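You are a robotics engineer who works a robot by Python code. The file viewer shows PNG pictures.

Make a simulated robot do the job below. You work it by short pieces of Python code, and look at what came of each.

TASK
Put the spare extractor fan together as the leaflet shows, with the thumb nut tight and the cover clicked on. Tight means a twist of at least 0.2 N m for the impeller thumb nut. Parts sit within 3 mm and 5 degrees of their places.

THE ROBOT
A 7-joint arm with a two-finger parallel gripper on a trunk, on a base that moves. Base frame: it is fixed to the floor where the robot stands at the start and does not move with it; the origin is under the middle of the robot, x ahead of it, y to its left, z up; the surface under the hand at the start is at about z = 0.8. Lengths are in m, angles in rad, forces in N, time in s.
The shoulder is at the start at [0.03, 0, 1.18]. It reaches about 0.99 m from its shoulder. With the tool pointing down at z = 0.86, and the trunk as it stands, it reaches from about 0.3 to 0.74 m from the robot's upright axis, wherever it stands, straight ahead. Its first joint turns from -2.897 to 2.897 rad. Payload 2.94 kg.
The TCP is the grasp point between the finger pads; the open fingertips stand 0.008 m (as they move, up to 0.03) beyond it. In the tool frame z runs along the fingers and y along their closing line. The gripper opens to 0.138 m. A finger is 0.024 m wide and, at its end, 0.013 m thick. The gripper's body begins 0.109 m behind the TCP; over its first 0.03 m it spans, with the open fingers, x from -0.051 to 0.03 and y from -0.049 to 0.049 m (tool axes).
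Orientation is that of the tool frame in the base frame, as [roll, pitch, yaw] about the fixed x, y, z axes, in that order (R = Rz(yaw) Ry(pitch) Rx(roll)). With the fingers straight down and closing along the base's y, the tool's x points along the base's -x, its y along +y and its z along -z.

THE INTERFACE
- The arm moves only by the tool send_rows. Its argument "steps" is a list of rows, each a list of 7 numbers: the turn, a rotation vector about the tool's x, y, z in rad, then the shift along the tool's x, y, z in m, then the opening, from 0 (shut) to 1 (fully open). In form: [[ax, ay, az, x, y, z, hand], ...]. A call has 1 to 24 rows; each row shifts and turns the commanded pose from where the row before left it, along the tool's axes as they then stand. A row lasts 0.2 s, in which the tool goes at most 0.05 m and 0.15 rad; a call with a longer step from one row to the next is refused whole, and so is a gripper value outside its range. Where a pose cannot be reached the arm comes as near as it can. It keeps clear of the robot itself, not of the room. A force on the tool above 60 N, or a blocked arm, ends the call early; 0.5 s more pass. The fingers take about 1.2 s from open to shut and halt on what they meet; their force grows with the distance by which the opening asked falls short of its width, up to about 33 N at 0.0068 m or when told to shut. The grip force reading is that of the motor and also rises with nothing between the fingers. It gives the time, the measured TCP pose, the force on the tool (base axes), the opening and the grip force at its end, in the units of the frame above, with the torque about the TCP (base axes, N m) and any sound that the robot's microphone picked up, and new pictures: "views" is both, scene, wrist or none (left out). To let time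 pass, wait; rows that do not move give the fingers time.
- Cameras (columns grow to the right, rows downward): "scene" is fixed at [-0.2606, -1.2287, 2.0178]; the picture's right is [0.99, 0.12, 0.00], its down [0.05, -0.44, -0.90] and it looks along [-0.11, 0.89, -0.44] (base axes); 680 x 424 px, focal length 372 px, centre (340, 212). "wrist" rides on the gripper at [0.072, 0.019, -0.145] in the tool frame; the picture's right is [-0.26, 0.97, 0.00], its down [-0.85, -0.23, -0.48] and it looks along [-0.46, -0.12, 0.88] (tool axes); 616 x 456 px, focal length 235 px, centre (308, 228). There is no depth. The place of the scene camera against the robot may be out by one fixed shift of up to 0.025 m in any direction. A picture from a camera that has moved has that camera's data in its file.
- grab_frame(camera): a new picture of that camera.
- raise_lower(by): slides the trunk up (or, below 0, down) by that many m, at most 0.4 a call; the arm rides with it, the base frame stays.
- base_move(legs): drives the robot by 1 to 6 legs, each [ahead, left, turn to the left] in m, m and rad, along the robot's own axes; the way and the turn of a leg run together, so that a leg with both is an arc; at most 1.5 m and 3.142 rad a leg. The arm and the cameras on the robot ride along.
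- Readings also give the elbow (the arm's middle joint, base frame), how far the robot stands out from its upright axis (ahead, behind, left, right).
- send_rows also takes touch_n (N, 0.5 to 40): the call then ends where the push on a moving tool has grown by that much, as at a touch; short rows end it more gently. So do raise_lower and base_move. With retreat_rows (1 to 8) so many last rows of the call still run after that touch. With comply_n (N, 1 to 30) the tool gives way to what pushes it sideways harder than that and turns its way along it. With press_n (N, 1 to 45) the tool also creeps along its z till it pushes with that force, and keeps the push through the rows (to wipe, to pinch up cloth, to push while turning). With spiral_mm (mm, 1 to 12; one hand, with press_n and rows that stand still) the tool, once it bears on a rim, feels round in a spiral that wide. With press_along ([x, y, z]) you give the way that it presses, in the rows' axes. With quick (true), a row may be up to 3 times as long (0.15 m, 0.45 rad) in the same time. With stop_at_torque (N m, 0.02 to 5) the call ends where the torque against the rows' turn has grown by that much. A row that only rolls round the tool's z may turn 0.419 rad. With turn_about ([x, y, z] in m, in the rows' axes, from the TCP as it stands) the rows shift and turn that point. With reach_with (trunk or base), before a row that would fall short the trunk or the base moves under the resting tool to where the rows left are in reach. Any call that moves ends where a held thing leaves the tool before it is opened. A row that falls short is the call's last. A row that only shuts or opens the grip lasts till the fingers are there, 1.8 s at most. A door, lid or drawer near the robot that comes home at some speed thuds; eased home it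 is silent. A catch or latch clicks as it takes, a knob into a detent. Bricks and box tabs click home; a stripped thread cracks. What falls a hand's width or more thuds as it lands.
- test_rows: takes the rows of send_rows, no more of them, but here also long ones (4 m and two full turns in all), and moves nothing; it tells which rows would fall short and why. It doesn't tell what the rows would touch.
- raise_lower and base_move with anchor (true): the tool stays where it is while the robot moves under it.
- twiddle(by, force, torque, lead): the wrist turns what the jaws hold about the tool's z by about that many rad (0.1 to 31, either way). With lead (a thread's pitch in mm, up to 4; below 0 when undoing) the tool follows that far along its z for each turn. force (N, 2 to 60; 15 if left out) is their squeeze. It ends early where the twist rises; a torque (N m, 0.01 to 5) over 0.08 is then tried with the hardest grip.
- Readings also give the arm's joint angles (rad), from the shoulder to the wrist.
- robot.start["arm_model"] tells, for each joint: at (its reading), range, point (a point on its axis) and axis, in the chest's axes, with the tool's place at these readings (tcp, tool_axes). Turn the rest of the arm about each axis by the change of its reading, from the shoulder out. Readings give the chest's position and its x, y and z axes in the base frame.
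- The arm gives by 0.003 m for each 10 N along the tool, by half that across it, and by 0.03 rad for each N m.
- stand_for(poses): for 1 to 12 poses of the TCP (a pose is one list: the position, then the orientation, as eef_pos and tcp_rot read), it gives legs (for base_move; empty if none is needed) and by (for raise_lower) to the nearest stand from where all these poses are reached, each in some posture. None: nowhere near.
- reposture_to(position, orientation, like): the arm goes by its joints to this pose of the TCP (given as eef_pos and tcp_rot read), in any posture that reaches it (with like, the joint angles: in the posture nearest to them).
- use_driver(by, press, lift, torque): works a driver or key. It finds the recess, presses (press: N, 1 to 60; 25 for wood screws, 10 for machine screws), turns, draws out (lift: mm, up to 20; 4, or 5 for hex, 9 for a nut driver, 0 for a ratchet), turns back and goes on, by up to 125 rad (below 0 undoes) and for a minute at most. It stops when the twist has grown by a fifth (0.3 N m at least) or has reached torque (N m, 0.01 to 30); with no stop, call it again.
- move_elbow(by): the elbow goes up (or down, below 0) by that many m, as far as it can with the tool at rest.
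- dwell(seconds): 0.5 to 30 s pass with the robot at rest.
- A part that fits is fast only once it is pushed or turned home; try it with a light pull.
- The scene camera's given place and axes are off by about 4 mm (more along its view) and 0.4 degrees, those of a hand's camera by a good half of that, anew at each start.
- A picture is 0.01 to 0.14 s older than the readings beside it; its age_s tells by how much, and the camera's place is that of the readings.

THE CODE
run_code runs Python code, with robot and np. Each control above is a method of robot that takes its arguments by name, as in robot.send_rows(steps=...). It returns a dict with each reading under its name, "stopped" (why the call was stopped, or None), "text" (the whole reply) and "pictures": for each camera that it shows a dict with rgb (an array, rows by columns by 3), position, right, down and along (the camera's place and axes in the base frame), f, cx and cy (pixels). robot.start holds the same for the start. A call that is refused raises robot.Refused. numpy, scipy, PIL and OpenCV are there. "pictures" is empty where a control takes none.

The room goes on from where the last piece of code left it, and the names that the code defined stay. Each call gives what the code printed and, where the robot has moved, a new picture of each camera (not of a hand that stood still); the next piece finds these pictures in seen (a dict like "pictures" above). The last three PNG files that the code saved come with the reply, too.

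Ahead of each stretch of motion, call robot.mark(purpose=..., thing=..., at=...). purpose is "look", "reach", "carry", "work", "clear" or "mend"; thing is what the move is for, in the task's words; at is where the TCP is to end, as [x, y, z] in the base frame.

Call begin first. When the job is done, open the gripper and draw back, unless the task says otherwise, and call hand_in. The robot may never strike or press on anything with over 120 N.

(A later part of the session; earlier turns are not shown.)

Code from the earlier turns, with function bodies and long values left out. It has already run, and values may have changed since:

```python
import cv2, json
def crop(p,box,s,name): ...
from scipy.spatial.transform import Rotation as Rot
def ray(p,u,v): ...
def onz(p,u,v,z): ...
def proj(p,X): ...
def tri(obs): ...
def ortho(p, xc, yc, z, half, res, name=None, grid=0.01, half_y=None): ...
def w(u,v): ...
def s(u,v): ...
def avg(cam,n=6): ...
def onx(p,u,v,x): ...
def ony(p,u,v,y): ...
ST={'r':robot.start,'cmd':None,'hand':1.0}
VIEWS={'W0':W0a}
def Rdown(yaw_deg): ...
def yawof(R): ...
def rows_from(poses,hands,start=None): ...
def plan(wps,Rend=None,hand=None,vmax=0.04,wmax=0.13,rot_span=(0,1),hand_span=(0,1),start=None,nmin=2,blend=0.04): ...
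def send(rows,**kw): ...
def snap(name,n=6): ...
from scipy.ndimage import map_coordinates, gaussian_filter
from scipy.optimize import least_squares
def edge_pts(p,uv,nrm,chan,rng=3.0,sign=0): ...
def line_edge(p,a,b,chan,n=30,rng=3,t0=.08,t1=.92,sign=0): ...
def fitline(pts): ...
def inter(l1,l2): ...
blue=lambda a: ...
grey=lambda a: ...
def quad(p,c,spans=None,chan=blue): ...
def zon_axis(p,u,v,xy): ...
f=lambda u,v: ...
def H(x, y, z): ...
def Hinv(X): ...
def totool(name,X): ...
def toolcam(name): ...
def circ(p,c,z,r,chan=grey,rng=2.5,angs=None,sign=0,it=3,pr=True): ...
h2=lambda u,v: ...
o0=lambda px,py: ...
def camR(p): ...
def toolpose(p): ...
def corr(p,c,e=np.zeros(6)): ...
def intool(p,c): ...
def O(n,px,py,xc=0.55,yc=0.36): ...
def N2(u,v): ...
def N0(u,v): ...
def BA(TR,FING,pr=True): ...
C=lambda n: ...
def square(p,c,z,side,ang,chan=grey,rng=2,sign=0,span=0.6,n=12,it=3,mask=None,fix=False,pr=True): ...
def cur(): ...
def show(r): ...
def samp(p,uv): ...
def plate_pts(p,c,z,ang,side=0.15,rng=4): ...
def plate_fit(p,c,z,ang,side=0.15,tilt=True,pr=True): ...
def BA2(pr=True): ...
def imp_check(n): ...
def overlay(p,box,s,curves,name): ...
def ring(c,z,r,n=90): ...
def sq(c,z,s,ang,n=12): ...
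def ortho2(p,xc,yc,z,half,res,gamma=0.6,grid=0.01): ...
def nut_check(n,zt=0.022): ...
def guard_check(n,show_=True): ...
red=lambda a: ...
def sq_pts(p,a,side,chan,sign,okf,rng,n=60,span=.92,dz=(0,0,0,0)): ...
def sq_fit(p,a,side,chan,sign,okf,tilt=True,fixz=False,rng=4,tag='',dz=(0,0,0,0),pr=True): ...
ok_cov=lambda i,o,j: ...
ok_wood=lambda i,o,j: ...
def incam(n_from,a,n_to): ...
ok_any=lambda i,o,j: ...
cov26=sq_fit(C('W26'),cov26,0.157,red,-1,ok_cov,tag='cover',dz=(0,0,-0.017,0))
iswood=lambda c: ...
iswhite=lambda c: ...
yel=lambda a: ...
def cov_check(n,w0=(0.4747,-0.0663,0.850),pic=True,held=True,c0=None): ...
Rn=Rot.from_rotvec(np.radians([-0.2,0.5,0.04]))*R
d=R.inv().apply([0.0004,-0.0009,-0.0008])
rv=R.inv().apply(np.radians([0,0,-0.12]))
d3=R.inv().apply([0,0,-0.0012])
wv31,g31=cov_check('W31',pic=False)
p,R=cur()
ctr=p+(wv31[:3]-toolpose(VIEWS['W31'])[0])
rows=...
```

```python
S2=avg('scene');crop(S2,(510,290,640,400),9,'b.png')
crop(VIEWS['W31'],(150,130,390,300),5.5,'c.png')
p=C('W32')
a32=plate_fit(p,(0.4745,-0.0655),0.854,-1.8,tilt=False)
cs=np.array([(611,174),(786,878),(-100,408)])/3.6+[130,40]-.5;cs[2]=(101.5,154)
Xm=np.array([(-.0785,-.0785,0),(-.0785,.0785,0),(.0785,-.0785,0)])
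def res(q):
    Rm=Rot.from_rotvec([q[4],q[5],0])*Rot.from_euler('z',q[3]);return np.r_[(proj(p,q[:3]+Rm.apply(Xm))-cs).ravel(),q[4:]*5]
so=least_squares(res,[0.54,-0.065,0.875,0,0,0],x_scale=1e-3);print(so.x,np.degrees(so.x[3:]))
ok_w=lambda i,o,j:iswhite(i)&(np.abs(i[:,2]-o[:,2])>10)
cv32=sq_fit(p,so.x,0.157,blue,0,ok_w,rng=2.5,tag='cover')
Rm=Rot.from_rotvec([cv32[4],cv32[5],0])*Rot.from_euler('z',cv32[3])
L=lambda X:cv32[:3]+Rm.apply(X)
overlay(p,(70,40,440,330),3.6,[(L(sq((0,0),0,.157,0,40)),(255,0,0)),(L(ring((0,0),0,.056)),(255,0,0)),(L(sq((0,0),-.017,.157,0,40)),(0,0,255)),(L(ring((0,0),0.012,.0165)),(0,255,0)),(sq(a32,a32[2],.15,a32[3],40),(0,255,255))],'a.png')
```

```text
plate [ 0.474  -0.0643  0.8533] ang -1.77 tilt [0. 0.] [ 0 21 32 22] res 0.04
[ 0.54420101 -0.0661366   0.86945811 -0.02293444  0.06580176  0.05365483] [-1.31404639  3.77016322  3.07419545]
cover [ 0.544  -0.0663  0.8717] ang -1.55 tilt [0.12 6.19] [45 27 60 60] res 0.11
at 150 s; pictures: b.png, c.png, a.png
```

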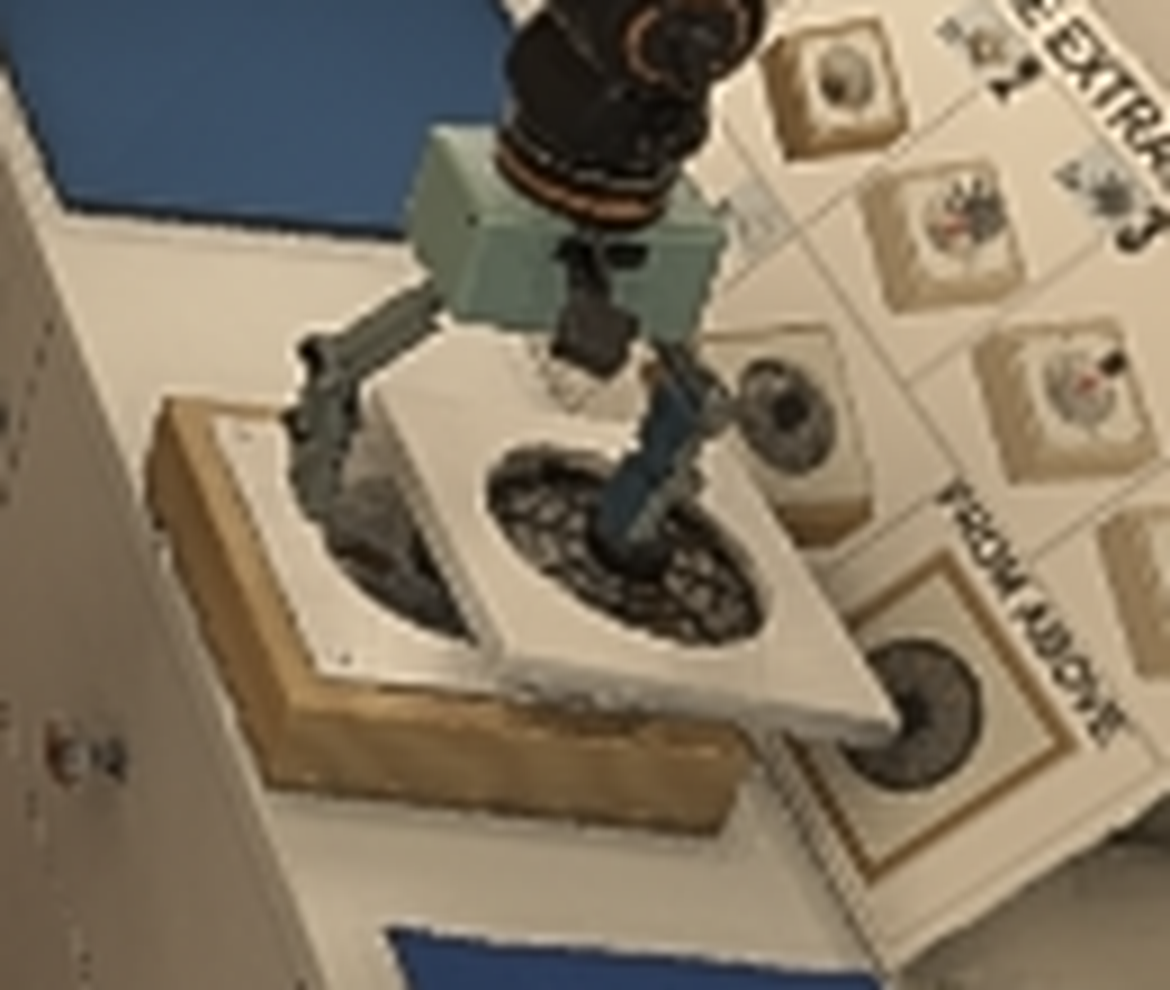

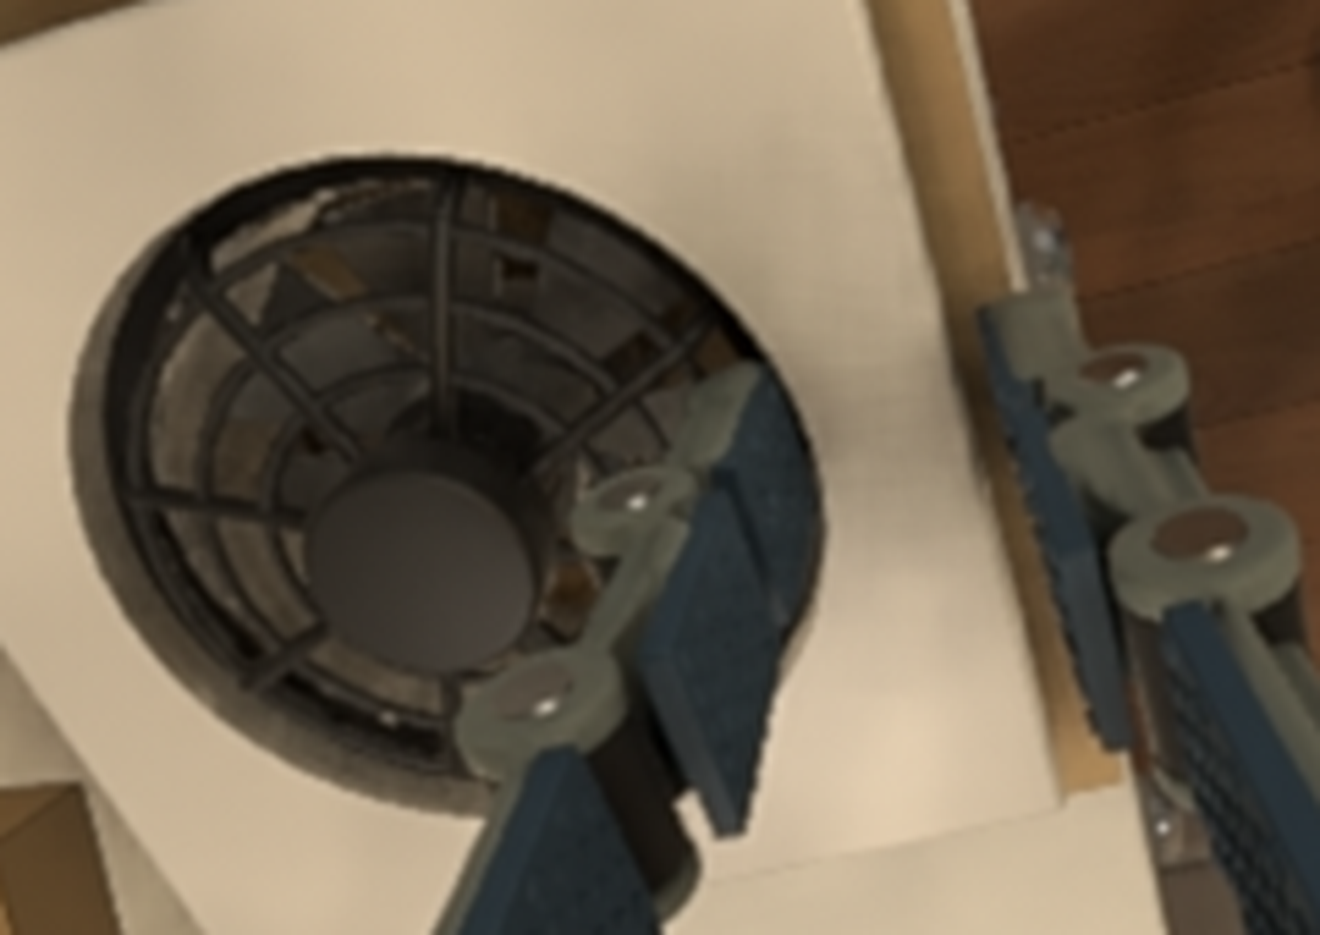

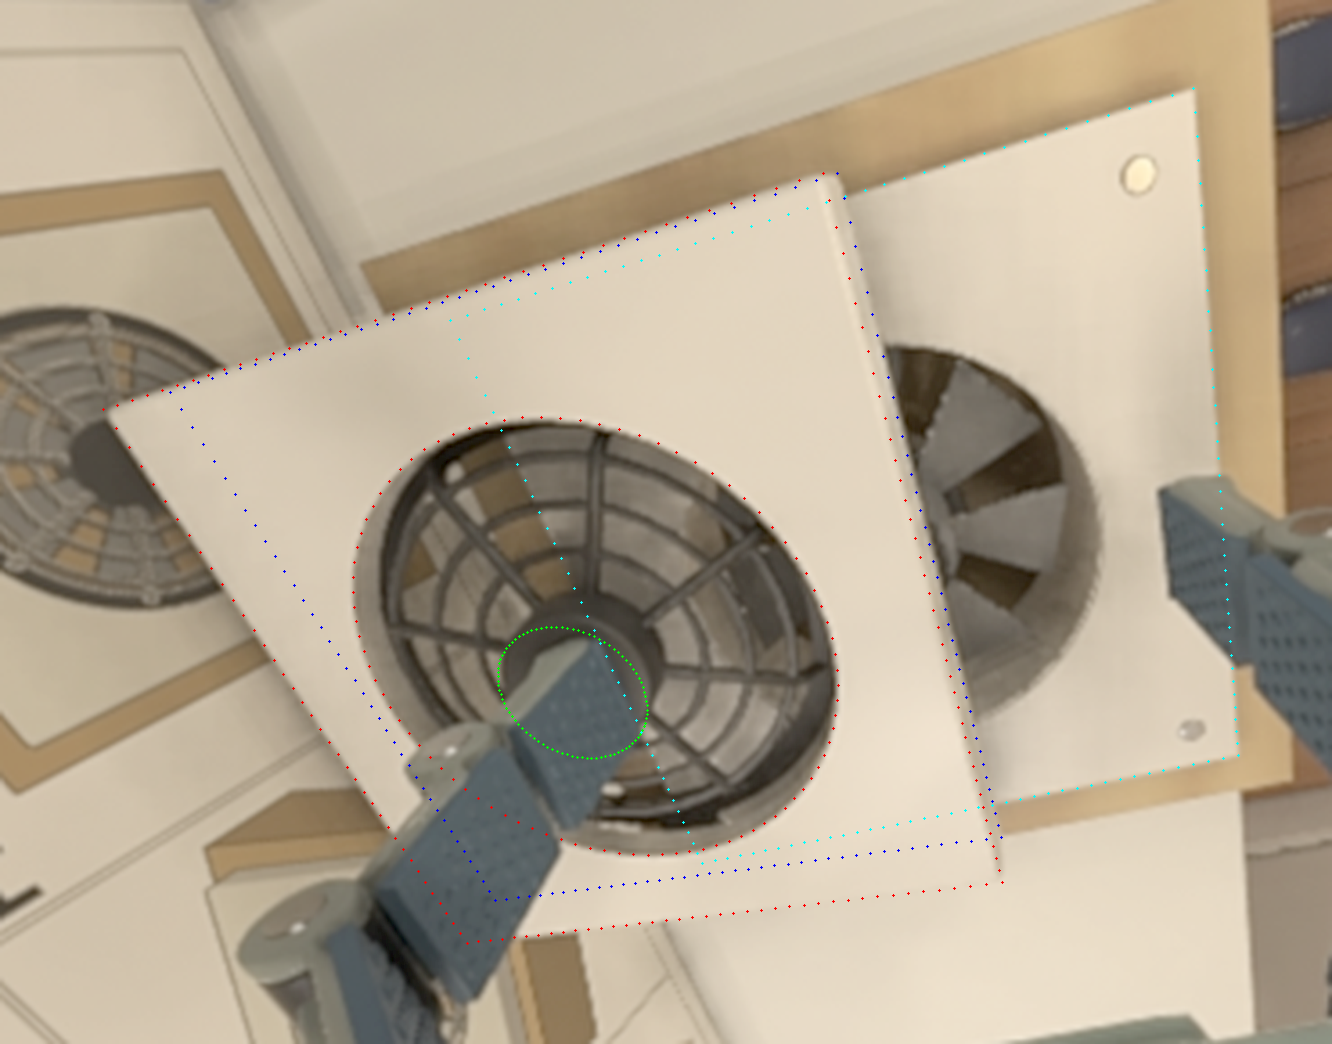

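```python
robot.mark(purpose='mend',thing='guard and cover',at=[0.4745,-0.0645,0.925])
p,R=cur();Rc=Rdown(88.24)
up=lambda h:[0,0,0,*Rc.inv().apply([0,0,h]),0.875]
send([up(.002),up(.003),up(.004),up(.006),up(.009),up(.009),up(.004)])
snap('W33');p=C('W33')
a33=plate_fit(p,(0.4745,-0.0655),0.854,-1.8,tilt=False)
cv33=sq_fit(p,cv32,0.157,blue,0,ok_w,rng=4,tag='cover')
Rm=Rot.from_rotvec([cv33[4],cv33[5],0])*Rot.from_euler('z',cv33[3])
L=lambda X:cv33[:3]+Rm.apply(X)
overlay(p,(90,60,420,310),4,[(L(sq((0,0),0,.157,0,40)),(255,0,0)),(L(ring((0,0),0,.056)),(255,0,0)),(L(sq((0,0),-.017,.157,0,40)),(0,0,255)),(L(ring((0,0),0.012,.0165)),(0,255,0)),(sq(a33,a33[2],.15,a33[3],40),(0,255,255))],'a.png')
crop(avg('scene'),(510,290,640,400),9,'b.png')
```

```text
t 151.7 pos [ 0.475  -0.0666  0.9297] (read [0.4756, -0.0661, 0.9303] ) yaw 88.20 zax [ 1.e-04  7.e-04 -1.e+00] F [-0.2, -0.4, -0.1] M [0.01, 0.01, 0.0] w 0.1202 gf 0.0 stop None
    joint angles: [0.368, 0.576, 0.267, 1.965, -0.241, 0.632, -1.487] | joints allow a turn about the tool's z of: [5.585, -2.269]
plate [ 0.4741 -0.0662  0.8526] ang -1.82 tilt [0. 0.] [ 0 22 37 22] res 0.04
cover [ 0.5421 -0.0682  0.8689] ang -1.58 tilt [-0.23  6.42] [42 32 57 60] res 0.10
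at 152 s; pictures: scene, wrist, a.png, b.png
```

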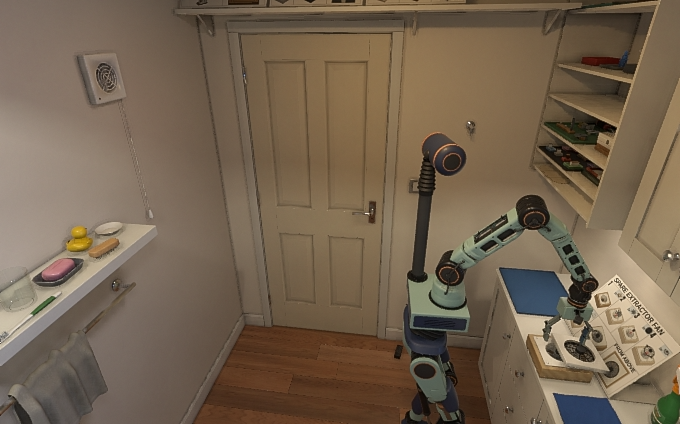

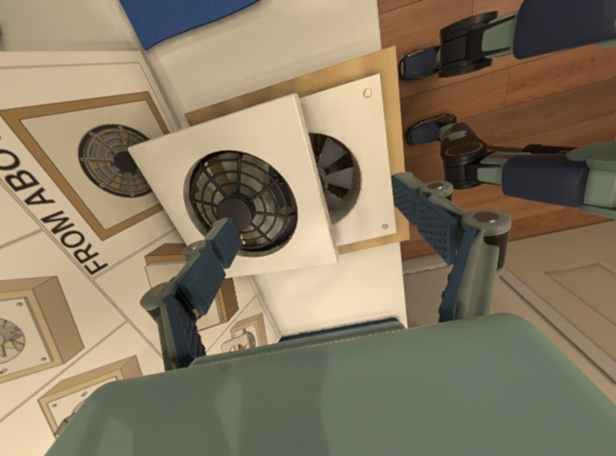

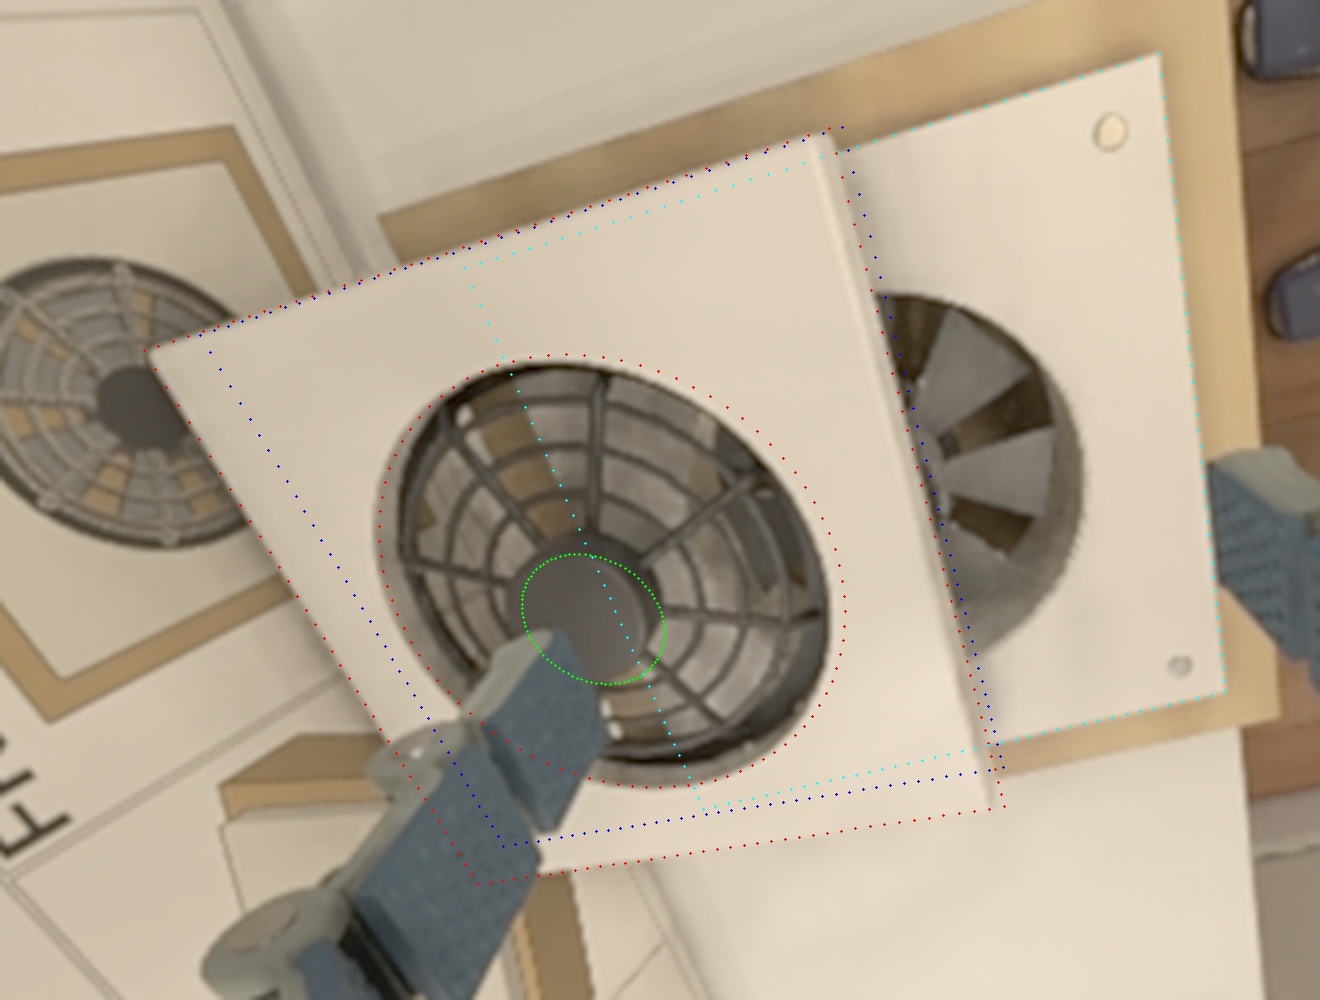

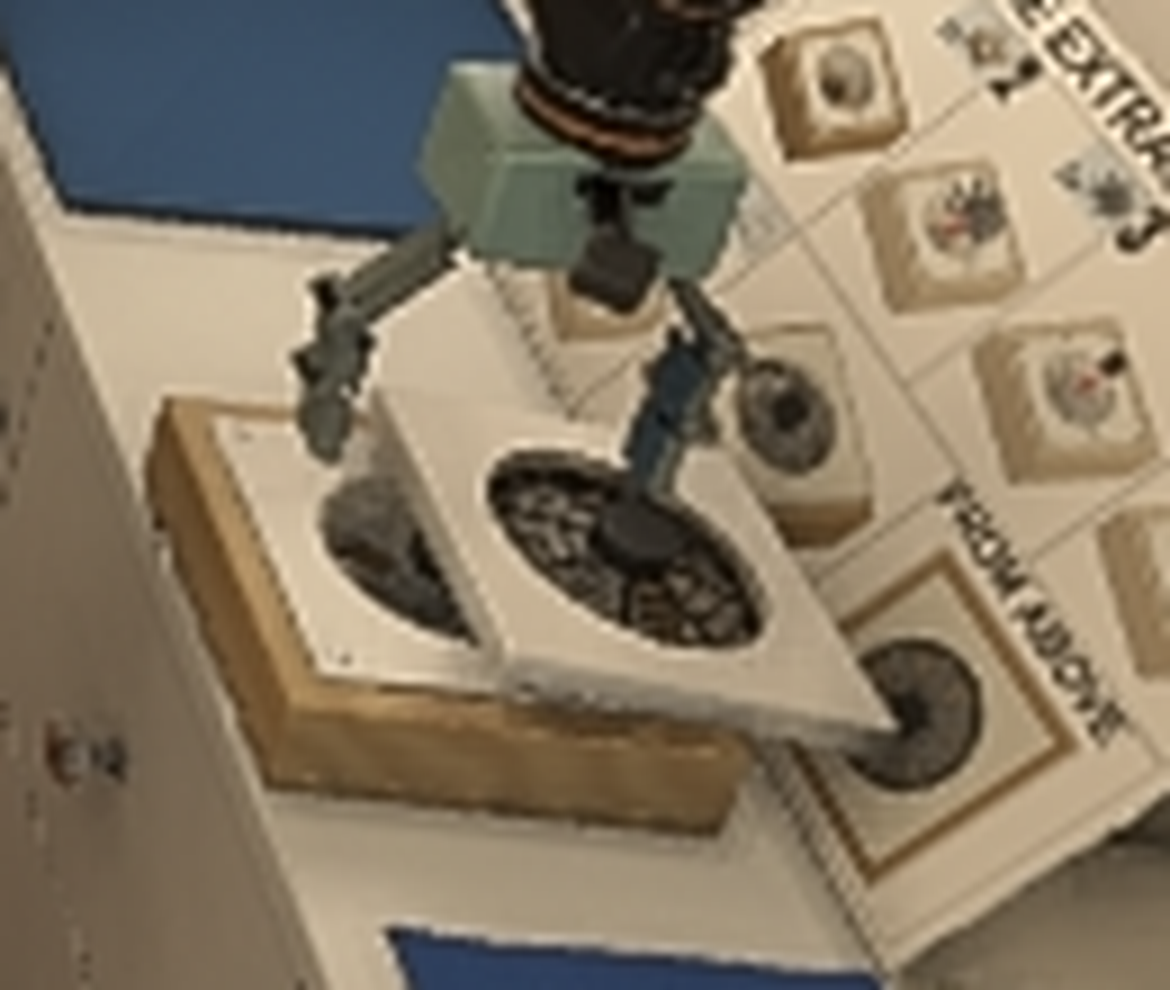

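```python
def poseR(a): return Rot.from_rotvec([a[4],a[5],0])*Rot.from_euler('z',a[3])
def curve_fit_pose(p,a0,curves,prior=None,its=(3,2,1.5),pr='',free=None):
    # curves: list of (X local Nx3, tangent Nx3, kind, chan, maskfn); kind: 'dark','bright' ridge or +1/-1/0 edge (normal = tangent x z)
    a=np.array(a0,float)
    for rng in its:
        OB=[]
        for X,T,kind,chan,mf in curves:
            Rm=poseR(a);Xw=a[:3]+Rm.apply(X);uv=proj(p,Xw);tt=proj(p,Xw+1e-4*Rm.apply(T))-uv
            nr=np.stack([tt[:,1],-tt[:,0]],1);nr/=np.linalg.norm(nr,axis=1)[:,None]
            nr*=np.sign(((proj(p,Xw+1e-4*Rm.apply(np.cross(T,[0,0,1])))-uv)*nr).sum(1))[:,None]
            ok=mf(uv) if mf else np.ones(len(uv),bool)
            if ok.sum()==0: continue
            X_,uv,nr=X[ok],uv[ok],nr[ok]
            if kind in('dark','bright'):
                img=chan(p['rgb'].astype(float));ts=np.arange(-rng-1.5,rng+1.51,.1);pts=[];st=[]
                for q,n in zip(uv,nr):
                    P_=q+ts[:,None]*n;v=map_coordinates(img,[P_[:,1],P_[:,0]],order=1,mode='nearest')
                    v=gaussian_filter(v,4);s_=(np.minimum(v[:-30],v[30:])-v[15:-15]) if kind=='dark' else (v[15:-15]-np.maximum(v[:-30],v[30:]))
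                    i=np.argmax(s_);pts.append(q+ts[15+i]*n);st.append(s_[i])
                pts=np.array(pts);st=np.array(st);g_=st>2
            else:
                pts,st=edge_pts(p,uv,nr,chan,rng,kind);g_=st>2
            OB.append((X_[g_],pts[g_],nr[g_]))
        Xa,Pa,Na=[np.concatenate([o[i] for o in OB]) for i in range(3)]
        def res(q):
            r=((proj(p,q[:3]+poseR(q).apply(Xa))-Pa)*Na).sum(1)
            return np.r_[r,(q-a0)*(prior if prior is not None else 0)]
        so=least_squares(res,a,loss='cauchy',f_scale=.25,x_scale=1e-3);a=so.x
    if pr: print(pr,np.round(a[:3],4),'ang %.2f tilt'%np.degrees(a[3]),np.round(np.degrees(a[4:]),2),len(Xa),'res px %.2f'%np.median(np.abs(so.fun[:len(Xa)])))
    ST['obs']=Pa;ST['res']=np.median(np.abs(so.fun[:len(Xa)]))
    return a
def c_ring(r,z,angs):
    t=np.radians(angs);return np.c_[r*np.cos(t),r*np.sin(t),0*t+z],np.c_[-np.sin(t),np.cos(t),0*t]
def c_edge(j,side,z,n=50,lo=-.93,hi=.93):
    b=j*np.pi/2;N=np.array([np.cos(b),np.sin(b),0]);T=np.array([-np.sin(b),np.cos(b),0])
    return N*side/2+np.linspace(lo,hi,n)[:,None]*T*side/2+[0,0,z],np.tile(T,(n,1))
def c_spoke(ang,r0,z0,r1,z1,n=16):
    t=np.radians(ang);u=np.array([np.cos(t),np.sin(t),0]);s=np.linspace(0,1,n)[:,None]
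    return u*(r0+(r1-r0)*s)+np.array([0,0,1])*(z0+(z1-z0)*s),np.tile(u,(n,1))
def notfinger(p):
    c=cv2.GaussianBlur(p['rgb'],(0,0),1).astype(float);m=((c[...,1]>c[...,0]*0.985)&(c[...,1]>35))|(c[...,2]>c[...,0]*1.15)
    m=cv2.dilate(cv2.morphologyEx(m.astype(np.uint8),cv2.MORPH_OPEN,np.ones((3,3),np.uint8)),np.ones((7,7),np.uint8))>0
    return lambda uv:~m[np.clip(uv[:,1].round().astype(int),0,455),np.clip(uv[:,0].round().astype(int),0,615)]
def cover_curves(p,near_bottom=True,right_bottom=False):
    nf=notfinger(p)
    return [(*c_edge(0,.157,0),0,blue,nf),(*c_edge(1,.157,0),0,blue,nf),(*c_edge(2,.157,-.017 if near_bottom else 0),0,blue,nf),(*c_edge(3,.157,-.017 if right_bottom else 0),0,blue,nf),(*c_ring(.056,0,np.arange(0,360,3)),1,red,nf)]
curve_fit_pose(C('W26'),cov26,cover_curves(C('W26')),pr='check 26')
cv32=curve_fit_pose(C('W32'),cv32,cover_curves(C('W32')),pr='cover32')
cv33=curve_fit_pose(C('W33'),cv33+[.002,0,.001,0,0,0],cover_curves(C('W33')),pr='cover33')
print('rel plate',cv32[:3]-a32[:3],cv33[:3]-a33[:3])
GW=[(.0457,.0115),(.0355,.013),(.0255,.0145)]
def gmodel(a,n=120):
    Rm=poseR(a);L=lambda X:a[:3]+Rm.apply(X)
    return [(L(ring((0,0),z,r,n)),(255,0,0)) for r,z in GW]+[(L(ring((0,0),.0265,.0165)),(0,255,0)),(L(ring((0,0),.003,.0578)),(0,255,255))]+[(L(c_spoke(22.5+45*j,.017,.0165,.046,.0125)[0]),(255,255,0)) for j in range(8)]
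a23=plate_fit(C('W23'),(0.4745,-0.0655),0.854,-1.8,tilt=False)
overlay(C('W23'),(230,110,400,270),7,gmodel(a23+[.0006,.0005,0,0,0,0]),'a.png')
overlay(C('W31'),(150,140,310,290),7,gmodel(wv31+[.0006,.0005,0.004,0,0,0]),'b.png')
overlay(C('W33'),(170,140,310,270),8,gmodel(np.r_[cv33[:3]+poseR(cv33).apply([0,0,-.015]),cv33[3:]]),'c.png')
```

```text
check 26 [0.6144 0.4801 0.819 ] ang -1.93 tilt [-0.39 -0.11] 51 res px 0.03
cover32 [ 0.5439 -0.0662  0.8724] ang -1.55 tilt [-0.24  6.72] 272 res px 0.15
cover33 [ 0.5448 -0.0682  0.8689] ang -1.60 tilt [-0.26  8.68] 277 res px 0.16
rel plate [ 0.06994869 -0.0019737   0.01909411] [ 0.07071655 -0.00204346  0.01630594]
plate [ 0.4741 -0.0663  0.8542] ang -1.70 tilt [-0.  0.] [31 50 50 33] res 0.05
at 152 s; pictures: a.png, b.png, c.png
```

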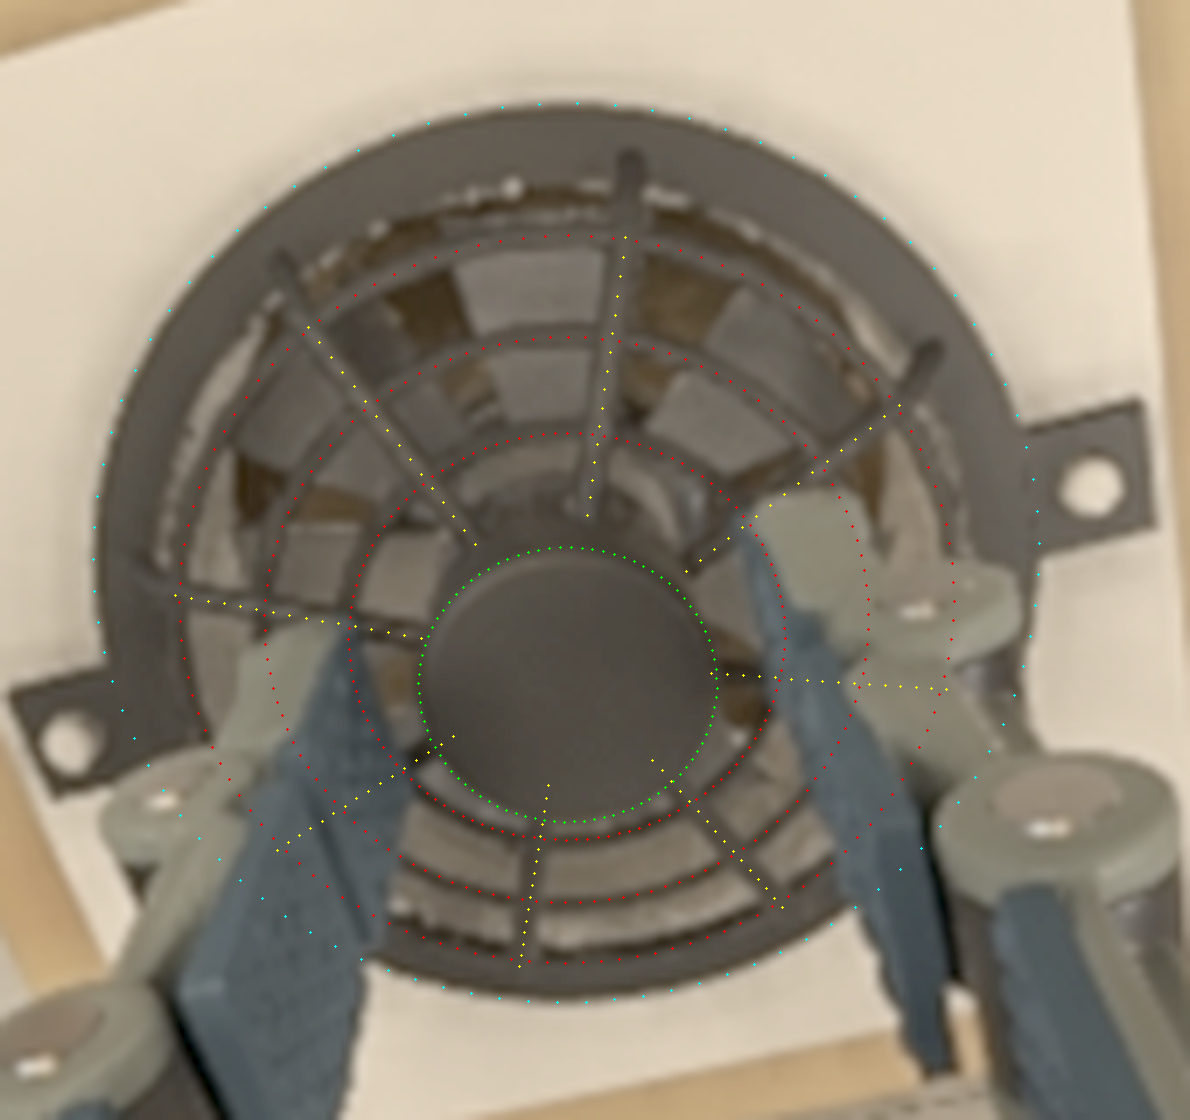

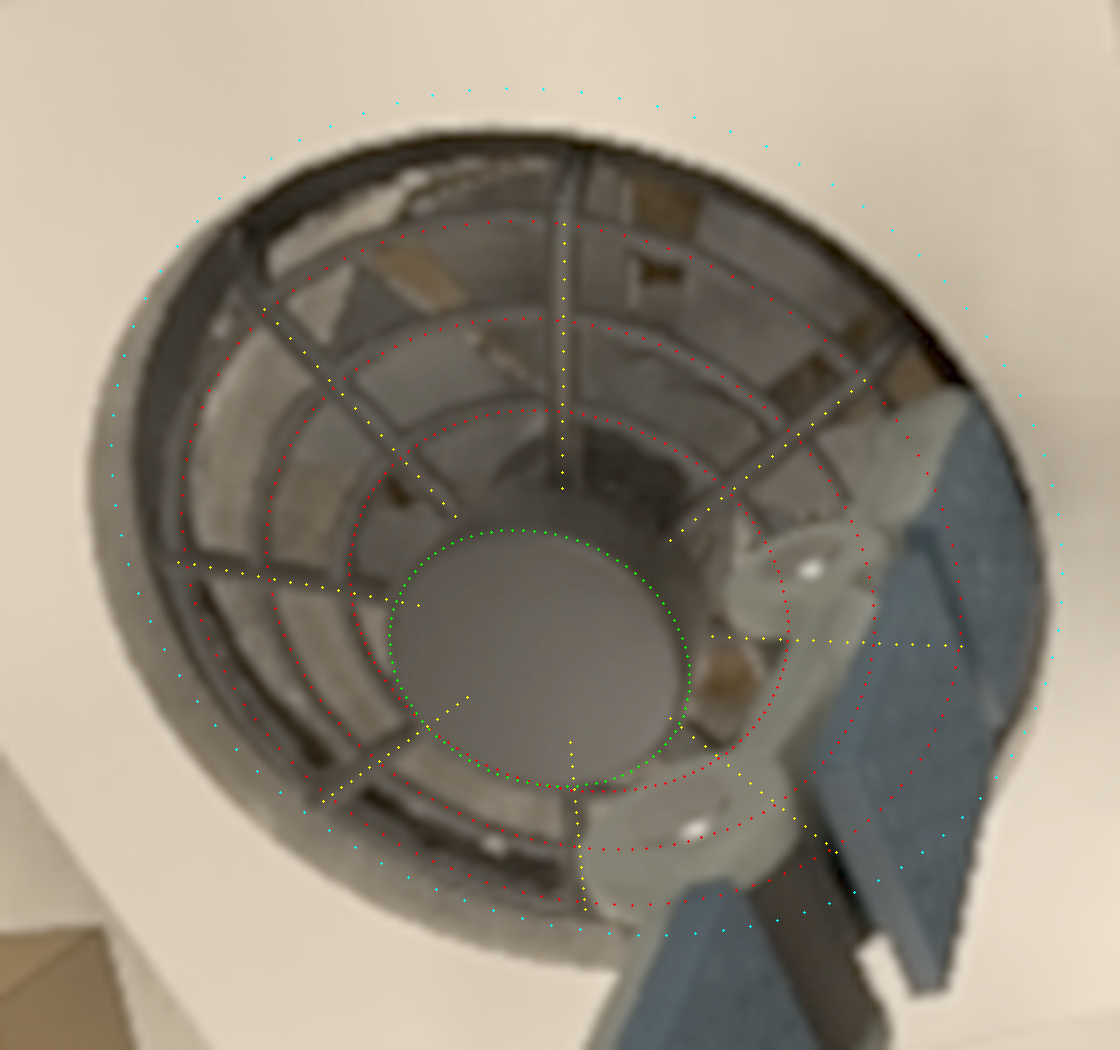

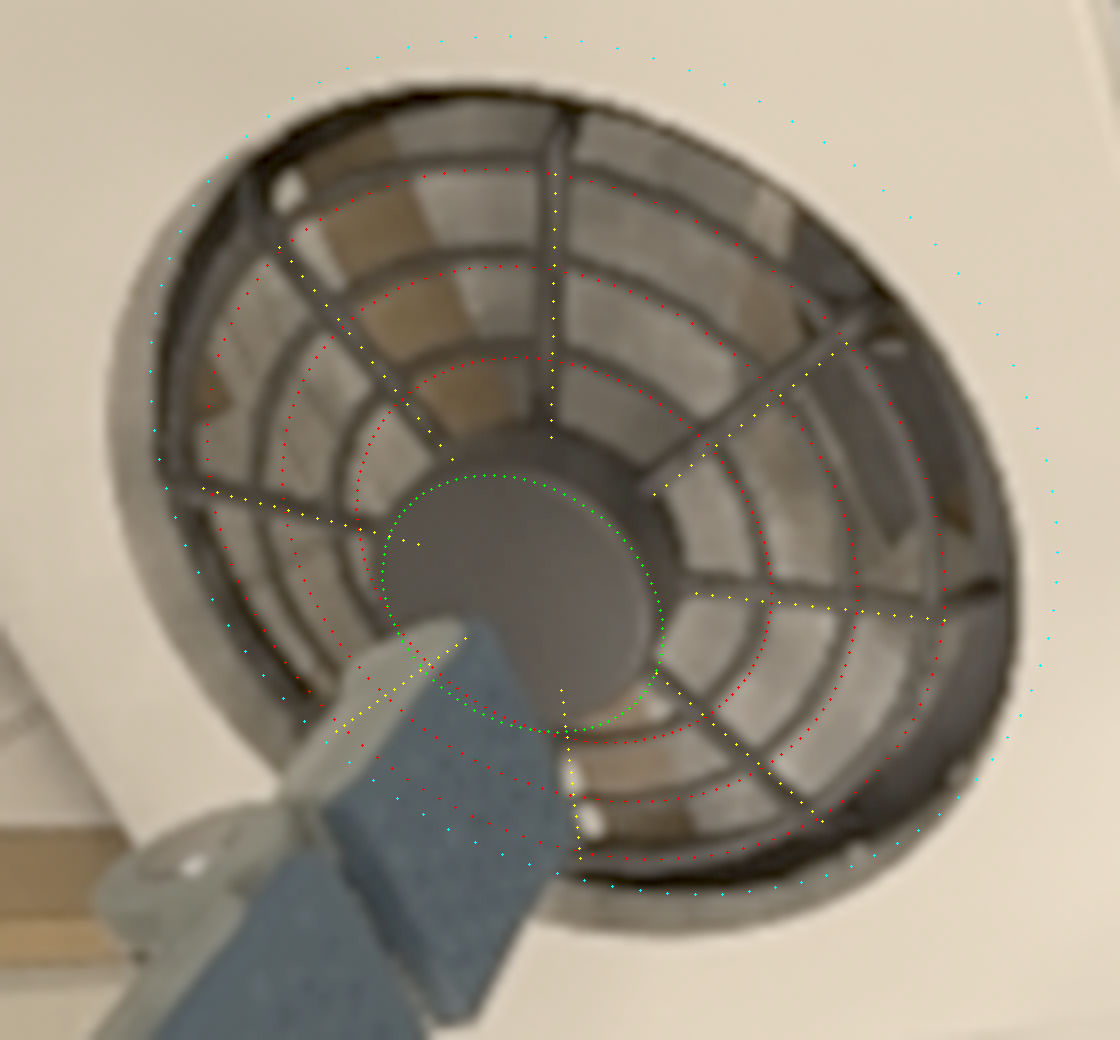

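```python
def guard_curves(p,a,cov=None):
    nf=notfinger(p);Rm=poseR(a)
    kn=proj(p,a[:3]+Rm.apply(np.r_[ring((0,0),.0265,.0185),ring((0,0),.014,.0185)]));hull=cv2.convexHull(kn.astype(np.float32))
    hole=None if cov is None else proj(p,cov[:3]+poseR(cov).apply(ring((0,0),0,.054))).astype(np.float32)
    def mf(uv):
        ok=nf(uv)&np.array([cv2.pointPolygonTest(hull,(float(u[0]),float(u[1])),False)<0 for u in uv])
        if hole is not None: ok&=np.array([cv2.pointPolygonTest(hole,(float(u[0]),float(u[1])),False)>0 for u in uv])
        return ok
    angs=np.array([x for x in np.arange(0,360,3.) if abs((x%45)-22.5)>7])
    return [(*c_ring(r,z,angs),'dark',grey,mf) for r,z in GW]+[(*c_spoke(22.5+45*j,.019,.0162,.044,.0128,24),'dark',grey,mf) for j in range(8)]
def guard_fit(n,a0,cov=None,prior=None,its=(3,2,1.2)):
    p=C(n);return curve_fit_pose(p,a0,guard_curves(p,a0,cov),prior=prior,its=its,pr='guard '+n)
g23=guard_fit('W23',a23+[.0006,.0005,0,0,0,0]);print('   rel plate',np.round((g23-a23)[:3]*1e3,2),np.degrees(g23-a23)[3])
g31=guard_fit('W31',wv31+[.0006,.0005,0.004,0,0,0]);print('   rel plate',np.round((g31-wv31)[:3]*1e3-[0,0,4],2),np.degrees(g31-wv31)[3])
g33=guard_fit('W33',np.r_[cv33[:3]+poseR(cv33).apply([0.002,-0.001,-.015]),cv33[3]+.02,cv33[4:]],cv33)
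print('   rel plate',np.round((g33-a33)[:3]*1e3,2),'in cover frame',np.round(poseR(cv33).inv().apply(g33[:3]-cv33[:3])*1e3,2))
g32=guard_fit('W32',np.r_[cv32[:3]+poseR(cv32).apply([0.002,-0.001,-.015]),cv32[3]+.02,cv32[4:]],cv32)
print('   rel plate',np.round((g32-a32)[:3]*1e3,2),'in cover frame',np.round(poseR(cv32).inv().apply(g32[:3]-cv32[:3])*1e3,2))
overlay(C('W33'),(170,140,310,270),8,gmodel(g33),'c.png')
Rm=poseR(cv33);L=lambda X:cv33[:3]+Rm.apply(X);p=C('W33')
overlay(p,(90,60,420,310),4,[(L(sq((0,0),0,.157,0,40)),(255,0,0)),(L(ring((0,0),0,.056)),(255,0,0)),(L(ring((0,0),-.010,.056)),(0,255,0)),(L(sq((0,0),-.017,.157,0,40)),(0,0,255))],'a.png')
```

```text
guard W23 [ 0.4748 -0.0662  0.8541] ang -0.10 tilt [ 0.58 -1.22] 205 res px 0.36
   rel plate [ 0.68  0.07 -0.04] 1.6090572702071226
guard W31 [ 0.4745 -0.0653  0.8518] ang -2.97 tilt [ 0.89 -3.21] 193 res px 0.30
   rel plate [ 0.97 -0.02 -0.87] -1.2218712763264583
guard W33 [ 0.5441 -0.0701  0.8552] ang -2.18 tilt [0.5  4.94] 306 res px 0.31
   rel plate [70.   -3.9   2.56] in cover frame [  1.41  -1.76 -13.7 ]
guard W32 [ 0.5434 -0.0683  0.8548] ang -1.63 tilt [0.06 2.12] 300 res px 0.30
   rel plate [69.41 -4.01  1.55] in cover frame [  1.57  -1.92 -17.5 ]
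at 152 s; pictures: c.png, a.png
```

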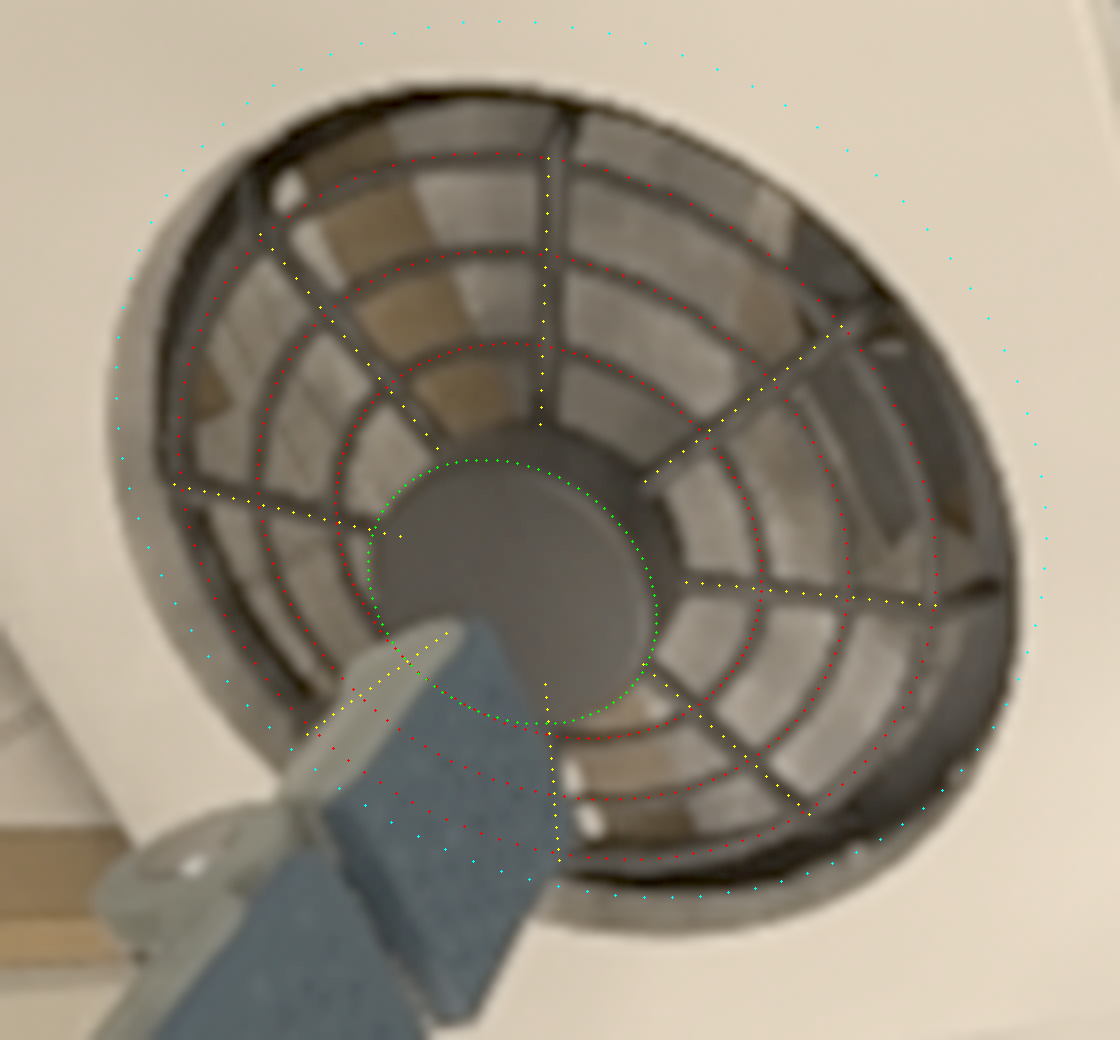

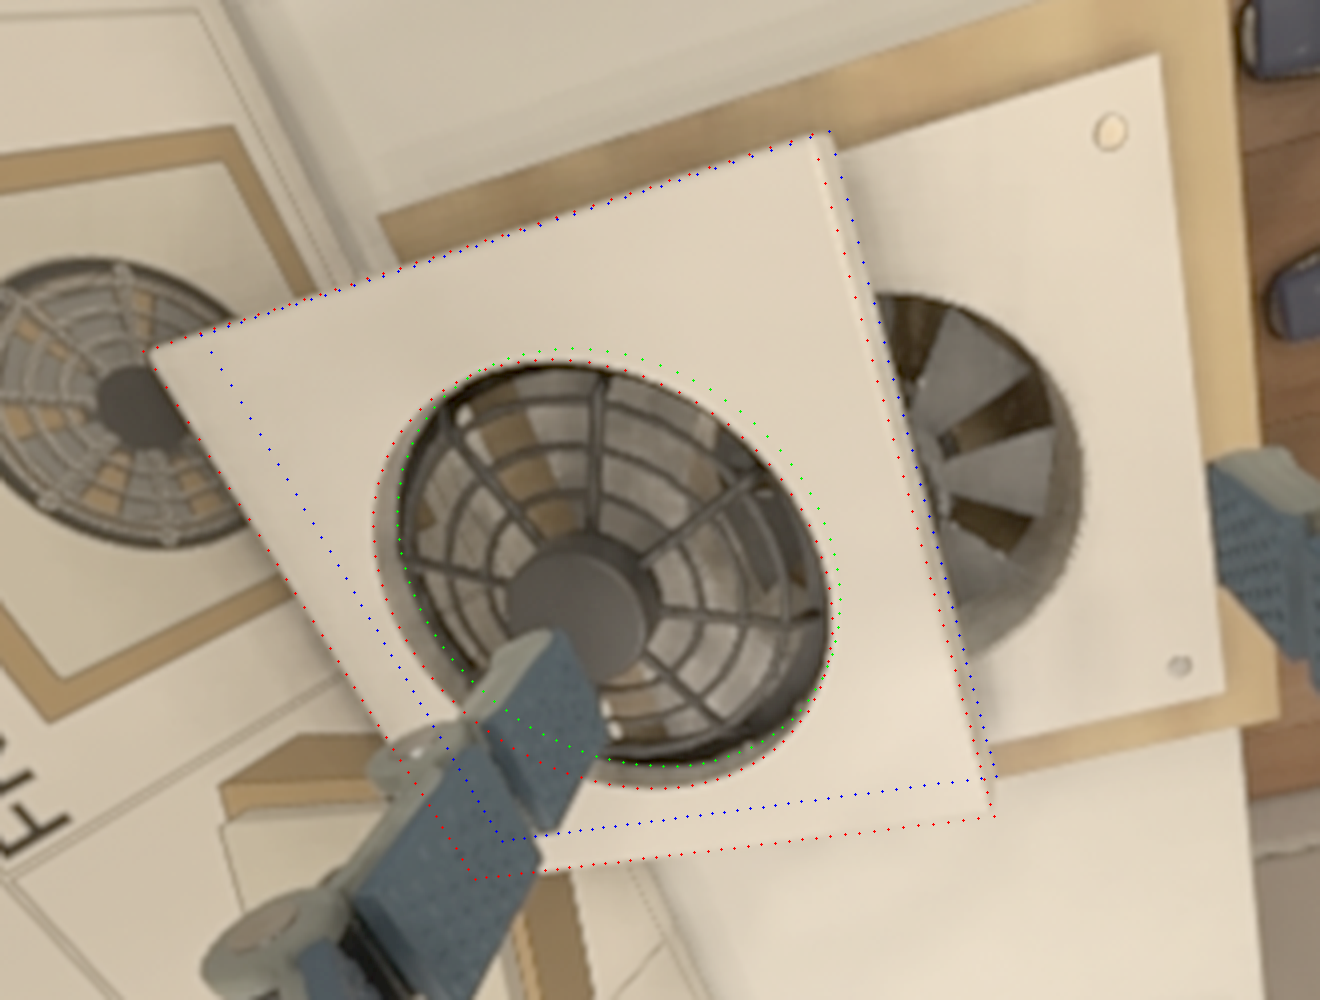

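```python
Rg=Rot.from_euler('y',5,degrees=True)*Rdown(87.9);zup=-Rg.apply([0,0,1])
KT=g33[:3]+poseR(g33).apply([0,0,.0265]);print(KT)
GP=KT+0.0225*zup
robot.mark(purpose='mend',thing='guard',at=[float(x) for x in GP])
p,R=cur()
rows=plan([(GP[0],GP[1],0.936),GP+0.018*zup],Rg,hand=0.34,hand_span=(0,0.75),vmax=0.016,blend=0.02)
print(len(rows),robot.test_rows(steps=rows)['text']);send(rows)
snap('W34');p=C('W34')
a34=plate_fit(p,(0.4745,-0.0655),0.854,-1.8,tilt=False)
cv34=curve_fit_pose(p,cv33,cover_curves(p,near_bottom=False),pr='cover34')
g34=guard_fit('W34',g33,cv34)
tp,Rt=toolpose(VIEWS['W34']);print('knob top in tool',np.round(Rt.inv().apply(g34[:3]+poseR(g34).apply([0,0,.0265])-tp),4))
Rm=poseR(cv34);L=lambda X:cv34[:3]+Rm.apply(X)
overlay(p,(170,60,450,320),4.5,gmodel(g34)+[(L(sq((0,0),0,.157,0,40)),(255,0,255)),(L(ring((0,0),0,.056)),(255,0,255))],'c.png')
```

```text
[ 0.54638545 -0.07030809  0.88157819]
8 every row is in reach
t 153.6 pos [ 0.5495 -0.0693  0.9226] (read [0.5503, -0.0699, 0.921] ) yaw 87.65 zax [-0.0851 -0.0027 -0.9964] F [0.0, 0.0, 0.2] M [0.02, 0.02, 0.01] w 0.0471 gf 0.1 stop None
    joint angles: [0.304, 0.789, 0.255, 1.58, -0.248, 0.892, -1.478] | joints allow a turn about the tool's z of: [5.411, -2.094]
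plate [ 0.4737 -0.0659  0.8548] ang -1.72 tilt [-0. -0.] [ 0 19 50 18] res 0.05
cover34 [ 0.5442 -0.0678  0.8704] ang -1.48 tilt [0.05 8.75] 265 res px 0.16
guard W34 [ 0.5442 -0.0694  0.8564] ang -2.05 tilt [1.71 6.7 ] 301 res px 0.30
knob top in tool [ 0.0007 -0.0013  0.0399]
at 154 s; pictures: scene, wrist, c.png
```

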